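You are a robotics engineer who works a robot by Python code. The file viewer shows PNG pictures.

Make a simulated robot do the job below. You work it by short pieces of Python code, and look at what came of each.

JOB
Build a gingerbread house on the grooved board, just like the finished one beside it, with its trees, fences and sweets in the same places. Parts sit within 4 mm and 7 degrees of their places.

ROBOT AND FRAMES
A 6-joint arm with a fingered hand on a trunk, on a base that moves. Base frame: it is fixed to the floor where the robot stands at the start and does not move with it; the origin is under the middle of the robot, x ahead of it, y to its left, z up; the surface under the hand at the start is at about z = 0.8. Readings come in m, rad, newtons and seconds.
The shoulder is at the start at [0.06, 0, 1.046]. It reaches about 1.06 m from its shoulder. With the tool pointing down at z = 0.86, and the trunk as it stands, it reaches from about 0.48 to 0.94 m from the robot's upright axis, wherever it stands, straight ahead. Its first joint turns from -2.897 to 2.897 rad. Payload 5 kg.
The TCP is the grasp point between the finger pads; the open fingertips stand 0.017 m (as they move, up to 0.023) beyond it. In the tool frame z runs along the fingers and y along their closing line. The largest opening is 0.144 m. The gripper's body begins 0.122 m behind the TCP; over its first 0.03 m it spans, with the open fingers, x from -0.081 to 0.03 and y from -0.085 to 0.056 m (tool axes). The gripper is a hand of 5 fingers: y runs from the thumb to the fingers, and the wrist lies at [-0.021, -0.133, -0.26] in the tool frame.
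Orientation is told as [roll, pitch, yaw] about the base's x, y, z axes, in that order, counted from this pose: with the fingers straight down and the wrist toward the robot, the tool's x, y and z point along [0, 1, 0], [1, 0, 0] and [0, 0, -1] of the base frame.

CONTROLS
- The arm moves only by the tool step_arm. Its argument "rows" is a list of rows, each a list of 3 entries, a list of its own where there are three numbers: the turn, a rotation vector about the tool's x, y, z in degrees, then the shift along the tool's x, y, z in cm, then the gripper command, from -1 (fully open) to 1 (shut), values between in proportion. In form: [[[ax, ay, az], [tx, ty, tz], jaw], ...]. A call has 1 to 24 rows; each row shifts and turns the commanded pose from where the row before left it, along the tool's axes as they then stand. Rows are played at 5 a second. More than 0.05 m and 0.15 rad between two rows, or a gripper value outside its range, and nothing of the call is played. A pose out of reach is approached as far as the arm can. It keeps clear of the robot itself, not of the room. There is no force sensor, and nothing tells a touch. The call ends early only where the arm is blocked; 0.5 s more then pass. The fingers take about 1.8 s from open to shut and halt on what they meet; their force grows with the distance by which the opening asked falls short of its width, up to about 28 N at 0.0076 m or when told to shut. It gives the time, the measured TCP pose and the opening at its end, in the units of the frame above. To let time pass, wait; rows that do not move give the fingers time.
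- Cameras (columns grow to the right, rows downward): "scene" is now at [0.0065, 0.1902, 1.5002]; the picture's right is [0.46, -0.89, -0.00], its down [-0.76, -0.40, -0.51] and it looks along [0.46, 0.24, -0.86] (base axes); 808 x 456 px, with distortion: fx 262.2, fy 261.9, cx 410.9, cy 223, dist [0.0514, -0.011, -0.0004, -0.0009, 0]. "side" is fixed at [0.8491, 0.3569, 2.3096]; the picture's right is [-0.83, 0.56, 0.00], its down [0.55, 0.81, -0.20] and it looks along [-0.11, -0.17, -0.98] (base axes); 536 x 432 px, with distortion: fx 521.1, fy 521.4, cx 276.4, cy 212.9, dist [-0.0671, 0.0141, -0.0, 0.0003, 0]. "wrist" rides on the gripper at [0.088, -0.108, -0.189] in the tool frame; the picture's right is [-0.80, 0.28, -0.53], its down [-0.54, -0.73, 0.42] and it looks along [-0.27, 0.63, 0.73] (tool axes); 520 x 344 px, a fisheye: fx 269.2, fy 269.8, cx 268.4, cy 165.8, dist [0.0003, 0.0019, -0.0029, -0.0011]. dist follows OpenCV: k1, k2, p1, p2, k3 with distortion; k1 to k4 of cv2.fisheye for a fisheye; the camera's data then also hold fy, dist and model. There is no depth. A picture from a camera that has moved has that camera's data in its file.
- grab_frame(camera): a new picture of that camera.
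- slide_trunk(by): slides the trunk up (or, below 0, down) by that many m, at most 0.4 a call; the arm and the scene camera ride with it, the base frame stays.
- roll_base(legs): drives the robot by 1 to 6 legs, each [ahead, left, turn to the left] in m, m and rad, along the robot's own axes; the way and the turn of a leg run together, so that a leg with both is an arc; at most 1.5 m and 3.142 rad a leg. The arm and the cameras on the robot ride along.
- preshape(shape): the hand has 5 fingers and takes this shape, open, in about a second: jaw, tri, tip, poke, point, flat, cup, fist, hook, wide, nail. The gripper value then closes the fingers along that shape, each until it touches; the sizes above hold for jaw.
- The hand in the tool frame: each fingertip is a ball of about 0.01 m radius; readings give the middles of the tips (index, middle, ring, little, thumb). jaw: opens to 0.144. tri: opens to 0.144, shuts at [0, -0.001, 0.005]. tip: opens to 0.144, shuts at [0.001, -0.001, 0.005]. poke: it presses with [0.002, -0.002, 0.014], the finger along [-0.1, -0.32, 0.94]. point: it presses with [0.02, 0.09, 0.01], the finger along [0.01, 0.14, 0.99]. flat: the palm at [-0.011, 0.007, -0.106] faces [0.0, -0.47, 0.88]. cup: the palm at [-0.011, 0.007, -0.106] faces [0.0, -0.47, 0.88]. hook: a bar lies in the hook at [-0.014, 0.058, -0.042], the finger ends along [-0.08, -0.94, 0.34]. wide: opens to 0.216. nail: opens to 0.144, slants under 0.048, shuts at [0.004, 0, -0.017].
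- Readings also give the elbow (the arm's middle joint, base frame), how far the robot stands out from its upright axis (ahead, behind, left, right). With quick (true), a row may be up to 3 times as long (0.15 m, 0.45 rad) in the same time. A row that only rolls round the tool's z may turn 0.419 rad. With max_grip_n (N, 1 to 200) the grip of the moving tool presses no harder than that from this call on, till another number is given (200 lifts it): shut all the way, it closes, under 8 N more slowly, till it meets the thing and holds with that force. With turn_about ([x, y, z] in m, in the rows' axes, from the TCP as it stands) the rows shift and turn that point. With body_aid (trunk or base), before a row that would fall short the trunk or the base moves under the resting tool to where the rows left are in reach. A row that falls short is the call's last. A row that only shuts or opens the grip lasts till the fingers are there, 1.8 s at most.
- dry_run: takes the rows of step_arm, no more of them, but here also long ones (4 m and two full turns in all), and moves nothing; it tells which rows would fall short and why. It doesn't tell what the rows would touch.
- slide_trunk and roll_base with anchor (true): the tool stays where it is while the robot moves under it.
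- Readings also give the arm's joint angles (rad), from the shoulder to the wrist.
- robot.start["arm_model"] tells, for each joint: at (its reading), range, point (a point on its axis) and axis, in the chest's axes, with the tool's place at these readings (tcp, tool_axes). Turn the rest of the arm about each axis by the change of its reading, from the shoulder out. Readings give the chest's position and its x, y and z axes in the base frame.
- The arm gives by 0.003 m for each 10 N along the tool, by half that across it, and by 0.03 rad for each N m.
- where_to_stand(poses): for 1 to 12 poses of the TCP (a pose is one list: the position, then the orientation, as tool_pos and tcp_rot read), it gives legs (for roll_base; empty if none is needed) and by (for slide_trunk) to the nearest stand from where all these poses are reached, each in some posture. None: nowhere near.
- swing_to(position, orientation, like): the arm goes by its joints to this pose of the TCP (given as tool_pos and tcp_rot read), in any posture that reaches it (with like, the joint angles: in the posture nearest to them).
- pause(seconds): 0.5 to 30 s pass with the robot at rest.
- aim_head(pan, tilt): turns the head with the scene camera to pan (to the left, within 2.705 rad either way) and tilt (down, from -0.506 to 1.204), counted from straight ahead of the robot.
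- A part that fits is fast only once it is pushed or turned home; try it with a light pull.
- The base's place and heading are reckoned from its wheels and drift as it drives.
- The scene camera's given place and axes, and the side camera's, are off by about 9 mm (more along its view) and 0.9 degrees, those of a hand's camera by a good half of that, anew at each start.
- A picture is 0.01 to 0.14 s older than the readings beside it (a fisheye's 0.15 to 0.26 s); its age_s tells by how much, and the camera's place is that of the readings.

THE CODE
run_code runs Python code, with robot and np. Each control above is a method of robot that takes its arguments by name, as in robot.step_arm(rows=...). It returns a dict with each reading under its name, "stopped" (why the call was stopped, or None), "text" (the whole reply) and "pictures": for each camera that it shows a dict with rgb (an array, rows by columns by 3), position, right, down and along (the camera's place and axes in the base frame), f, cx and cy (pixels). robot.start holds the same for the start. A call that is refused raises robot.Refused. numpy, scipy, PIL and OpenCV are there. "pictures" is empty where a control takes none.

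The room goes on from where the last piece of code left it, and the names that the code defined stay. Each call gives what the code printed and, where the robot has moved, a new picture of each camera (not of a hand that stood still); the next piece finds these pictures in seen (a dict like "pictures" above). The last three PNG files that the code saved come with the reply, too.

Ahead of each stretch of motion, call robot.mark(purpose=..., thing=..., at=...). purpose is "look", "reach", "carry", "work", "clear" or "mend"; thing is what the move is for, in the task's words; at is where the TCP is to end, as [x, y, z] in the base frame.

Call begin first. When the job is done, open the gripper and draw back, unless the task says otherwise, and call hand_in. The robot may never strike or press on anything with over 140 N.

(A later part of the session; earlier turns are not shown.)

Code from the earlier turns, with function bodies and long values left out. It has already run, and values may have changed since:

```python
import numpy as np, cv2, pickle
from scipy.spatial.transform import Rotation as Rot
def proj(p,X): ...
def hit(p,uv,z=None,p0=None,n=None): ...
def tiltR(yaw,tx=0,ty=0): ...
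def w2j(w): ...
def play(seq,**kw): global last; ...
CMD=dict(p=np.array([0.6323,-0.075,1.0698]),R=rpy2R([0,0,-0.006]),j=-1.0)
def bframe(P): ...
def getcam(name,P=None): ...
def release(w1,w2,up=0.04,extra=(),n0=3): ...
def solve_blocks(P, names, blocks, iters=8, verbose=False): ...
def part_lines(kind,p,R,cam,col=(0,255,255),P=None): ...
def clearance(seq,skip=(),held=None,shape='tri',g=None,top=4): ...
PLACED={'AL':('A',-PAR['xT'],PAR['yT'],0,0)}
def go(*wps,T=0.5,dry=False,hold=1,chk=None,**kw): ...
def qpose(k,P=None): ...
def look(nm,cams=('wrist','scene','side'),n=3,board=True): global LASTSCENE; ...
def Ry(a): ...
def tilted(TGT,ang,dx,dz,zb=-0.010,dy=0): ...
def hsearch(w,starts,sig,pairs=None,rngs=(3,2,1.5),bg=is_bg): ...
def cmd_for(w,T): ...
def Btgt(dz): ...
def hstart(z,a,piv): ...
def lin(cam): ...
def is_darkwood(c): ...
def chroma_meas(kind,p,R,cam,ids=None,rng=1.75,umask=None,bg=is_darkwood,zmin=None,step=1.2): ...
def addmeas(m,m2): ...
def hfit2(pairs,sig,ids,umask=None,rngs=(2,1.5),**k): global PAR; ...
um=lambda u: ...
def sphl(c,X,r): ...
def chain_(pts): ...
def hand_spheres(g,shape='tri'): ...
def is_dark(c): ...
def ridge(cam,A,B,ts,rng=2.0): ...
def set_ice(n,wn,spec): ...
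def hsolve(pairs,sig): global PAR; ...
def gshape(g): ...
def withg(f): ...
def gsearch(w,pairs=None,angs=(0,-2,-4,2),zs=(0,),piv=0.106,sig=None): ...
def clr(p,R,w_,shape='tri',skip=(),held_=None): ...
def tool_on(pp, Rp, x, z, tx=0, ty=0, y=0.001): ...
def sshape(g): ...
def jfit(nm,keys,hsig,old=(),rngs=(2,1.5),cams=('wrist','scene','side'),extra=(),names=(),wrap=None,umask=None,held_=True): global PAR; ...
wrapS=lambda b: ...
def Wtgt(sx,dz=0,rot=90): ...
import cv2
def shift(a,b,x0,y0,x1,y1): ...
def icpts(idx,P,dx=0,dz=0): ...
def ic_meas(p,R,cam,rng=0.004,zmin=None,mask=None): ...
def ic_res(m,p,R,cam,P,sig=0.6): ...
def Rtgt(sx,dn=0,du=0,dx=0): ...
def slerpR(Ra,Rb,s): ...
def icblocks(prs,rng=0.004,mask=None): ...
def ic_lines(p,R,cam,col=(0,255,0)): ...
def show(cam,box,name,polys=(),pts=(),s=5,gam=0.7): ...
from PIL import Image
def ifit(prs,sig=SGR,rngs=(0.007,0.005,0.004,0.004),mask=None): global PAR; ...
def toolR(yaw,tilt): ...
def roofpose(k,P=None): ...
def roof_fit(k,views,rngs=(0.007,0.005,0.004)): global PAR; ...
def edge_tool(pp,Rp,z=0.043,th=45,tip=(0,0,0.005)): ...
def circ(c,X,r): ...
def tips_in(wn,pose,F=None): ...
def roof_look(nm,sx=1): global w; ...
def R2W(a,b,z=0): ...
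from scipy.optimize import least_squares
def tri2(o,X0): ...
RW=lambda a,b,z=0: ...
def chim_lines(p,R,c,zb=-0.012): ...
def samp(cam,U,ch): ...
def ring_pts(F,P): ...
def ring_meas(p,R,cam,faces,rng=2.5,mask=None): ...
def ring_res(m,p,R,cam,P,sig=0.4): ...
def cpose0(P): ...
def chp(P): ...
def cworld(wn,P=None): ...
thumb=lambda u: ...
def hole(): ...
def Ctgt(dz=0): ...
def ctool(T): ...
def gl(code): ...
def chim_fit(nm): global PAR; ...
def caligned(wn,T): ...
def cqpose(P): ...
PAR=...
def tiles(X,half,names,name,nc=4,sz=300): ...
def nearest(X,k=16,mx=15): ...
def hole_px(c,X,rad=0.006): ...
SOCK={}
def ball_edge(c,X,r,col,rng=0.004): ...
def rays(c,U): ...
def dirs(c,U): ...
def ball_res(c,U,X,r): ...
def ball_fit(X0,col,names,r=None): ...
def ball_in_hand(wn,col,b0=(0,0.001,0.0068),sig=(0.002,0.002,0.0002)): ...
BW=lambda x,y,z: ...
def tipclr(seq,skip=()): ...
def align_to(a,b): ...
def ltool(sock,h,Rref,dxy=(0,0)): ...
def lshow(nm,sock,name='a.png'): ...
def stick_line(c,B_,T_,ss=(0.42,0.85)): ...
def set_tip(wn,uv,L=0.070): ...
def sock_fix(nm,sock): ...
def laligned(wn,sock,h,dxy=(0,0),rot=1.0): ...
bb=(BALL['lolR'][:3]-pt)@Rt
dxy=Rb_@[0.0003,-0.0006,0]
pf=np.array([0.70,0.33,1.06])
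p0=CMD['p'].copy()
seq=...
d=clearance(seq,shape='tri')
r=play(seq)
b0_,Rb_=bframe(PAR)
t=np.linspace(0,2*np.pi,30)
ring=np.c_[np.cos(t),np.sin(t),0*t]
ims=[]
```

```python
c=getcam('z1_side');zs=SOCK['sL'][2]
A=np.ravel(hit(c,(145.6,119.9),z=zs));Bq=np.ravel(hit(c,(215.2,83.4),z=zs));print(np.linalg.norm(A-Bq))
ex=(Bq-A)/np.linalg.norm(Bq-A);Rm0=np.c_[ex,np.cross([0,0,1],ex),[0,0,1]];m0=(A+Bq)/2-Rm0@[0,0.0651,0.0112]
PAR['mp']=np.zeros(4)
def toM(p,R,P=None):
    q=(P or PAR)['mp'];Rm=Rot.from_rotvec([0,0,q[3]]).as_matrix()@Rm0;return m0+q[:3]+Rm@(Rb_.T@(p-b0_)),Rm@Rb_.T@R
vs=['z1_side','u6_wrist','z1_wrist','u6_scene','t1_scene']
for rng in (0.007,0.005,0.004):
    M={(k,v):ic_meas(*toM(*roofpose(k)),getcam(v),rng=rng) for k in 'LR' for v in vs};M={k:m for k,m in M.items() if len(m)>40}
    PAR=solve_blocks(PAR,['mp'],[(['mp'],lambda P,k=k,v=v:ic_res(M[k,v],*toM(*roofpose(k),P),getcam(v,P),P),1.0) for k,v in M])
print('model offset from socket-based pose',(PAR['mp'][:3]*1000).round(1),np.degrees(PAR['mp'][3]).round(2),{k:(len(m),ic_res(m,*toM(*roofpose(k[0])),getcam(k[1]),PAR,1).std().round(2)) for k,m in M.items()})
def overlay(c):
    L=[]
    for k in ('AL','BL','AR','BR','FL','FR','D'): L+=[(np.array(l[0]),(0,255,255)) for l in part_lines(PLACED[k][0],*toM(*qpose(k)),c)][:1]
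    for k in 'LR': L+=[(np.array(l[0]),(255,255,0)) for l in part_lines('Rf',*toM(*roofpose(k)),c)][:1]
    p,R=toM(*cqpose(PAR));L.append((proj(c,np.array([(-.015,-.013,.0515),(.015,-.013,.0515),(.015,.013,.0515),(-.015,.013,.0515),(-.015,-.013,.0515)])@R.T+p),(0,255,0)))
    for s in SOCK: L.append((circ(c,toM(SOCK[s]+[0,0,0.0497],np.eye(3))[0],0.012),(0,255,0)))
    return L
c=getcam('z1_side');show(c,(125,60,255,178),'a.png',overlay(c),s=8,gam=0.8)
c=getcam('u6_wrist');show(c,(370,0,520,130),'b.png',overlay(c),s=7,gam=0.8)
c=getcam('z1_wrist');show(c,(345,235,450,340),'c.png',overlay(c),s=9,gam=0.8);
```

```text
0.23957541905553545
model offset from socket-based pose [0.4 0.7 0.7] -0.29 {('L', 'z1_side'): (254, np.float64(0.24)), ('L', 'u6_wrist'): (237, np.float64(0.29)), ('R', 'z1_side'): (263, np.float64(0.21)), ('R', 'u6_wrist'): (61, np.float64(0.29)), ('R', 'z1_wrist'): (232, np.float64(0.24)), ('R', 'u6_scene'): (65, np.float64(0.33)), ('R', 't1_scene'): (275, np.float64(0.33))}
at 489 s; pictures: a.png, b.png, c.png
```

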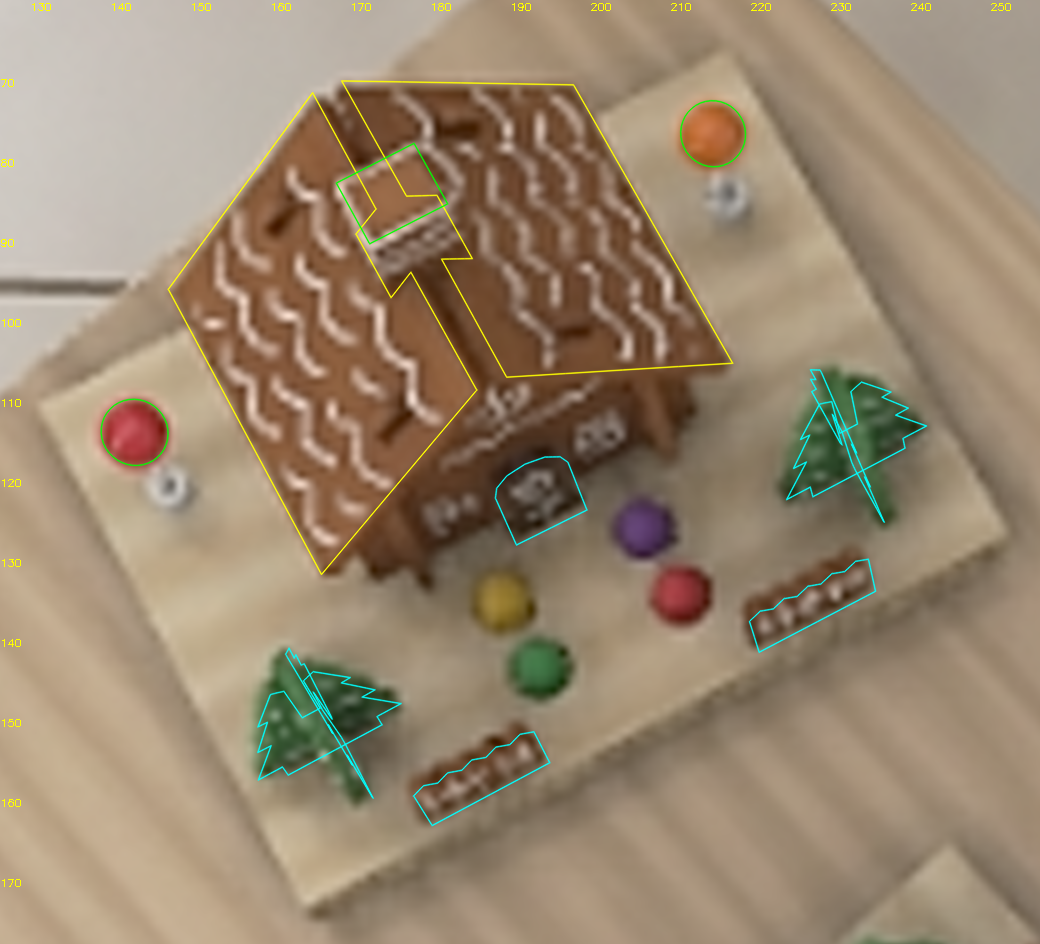

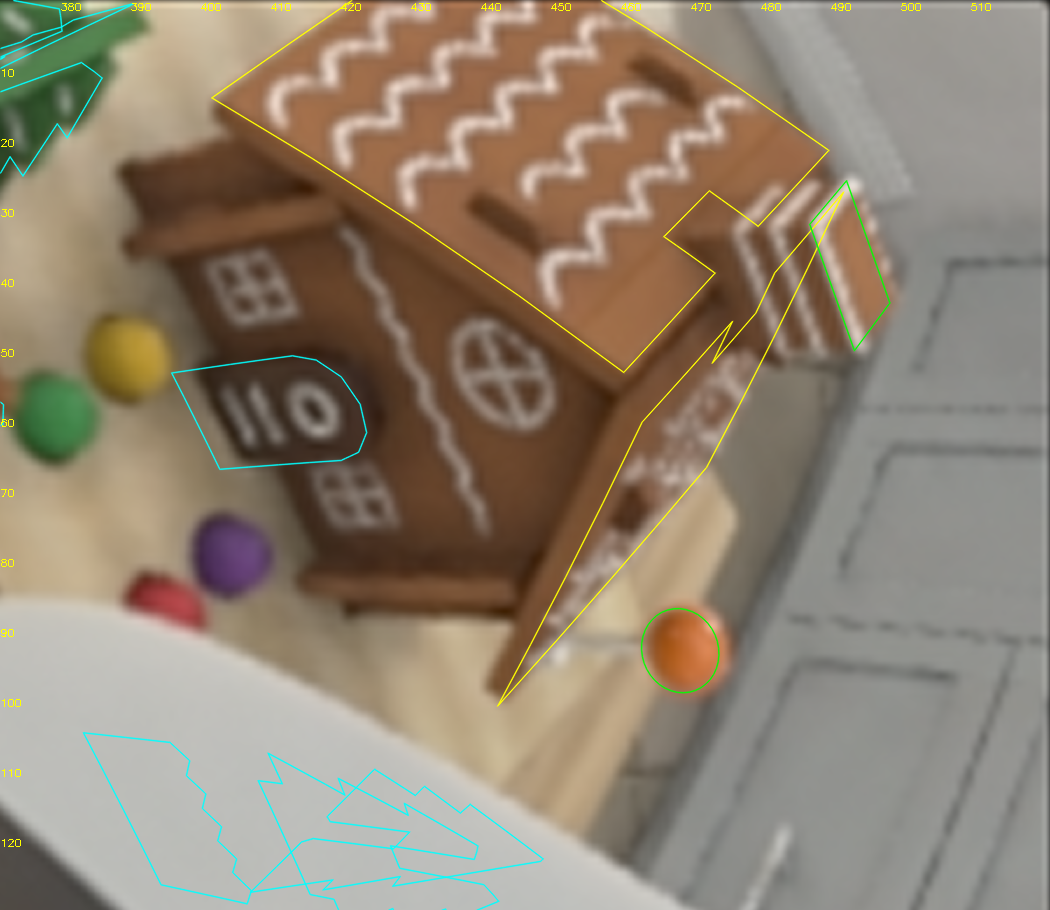

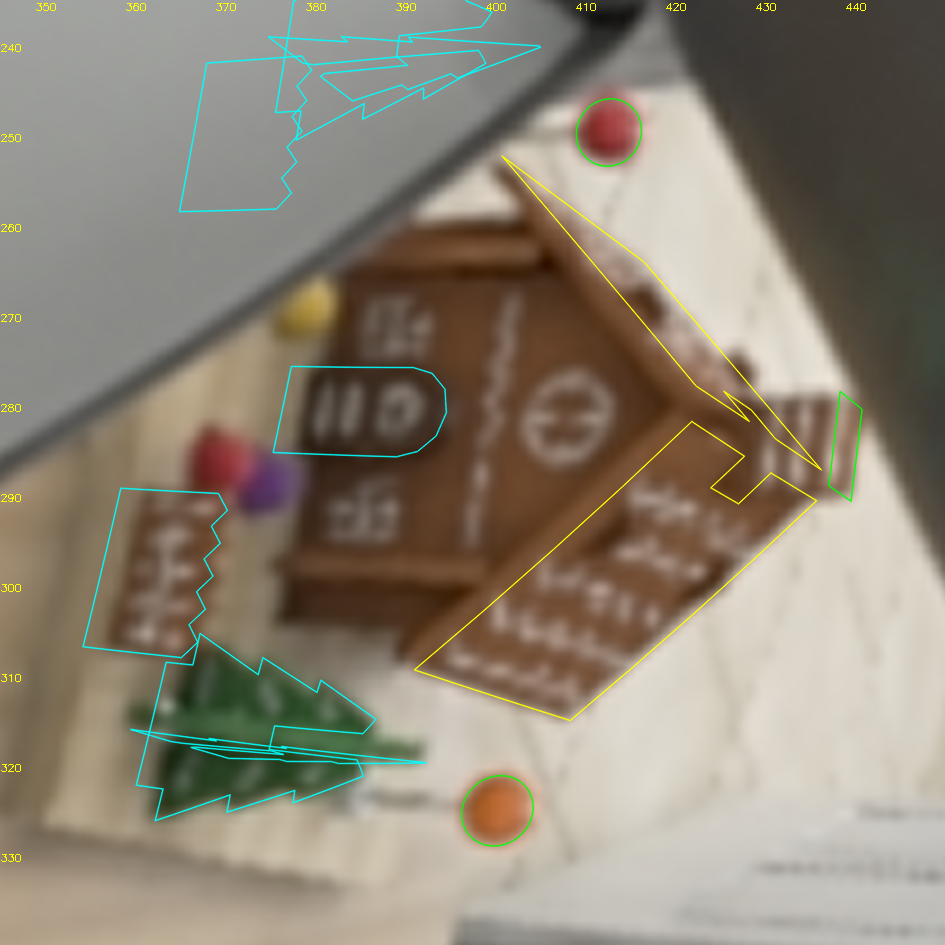

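Request:
hand_in()

```text
Handed in.
```

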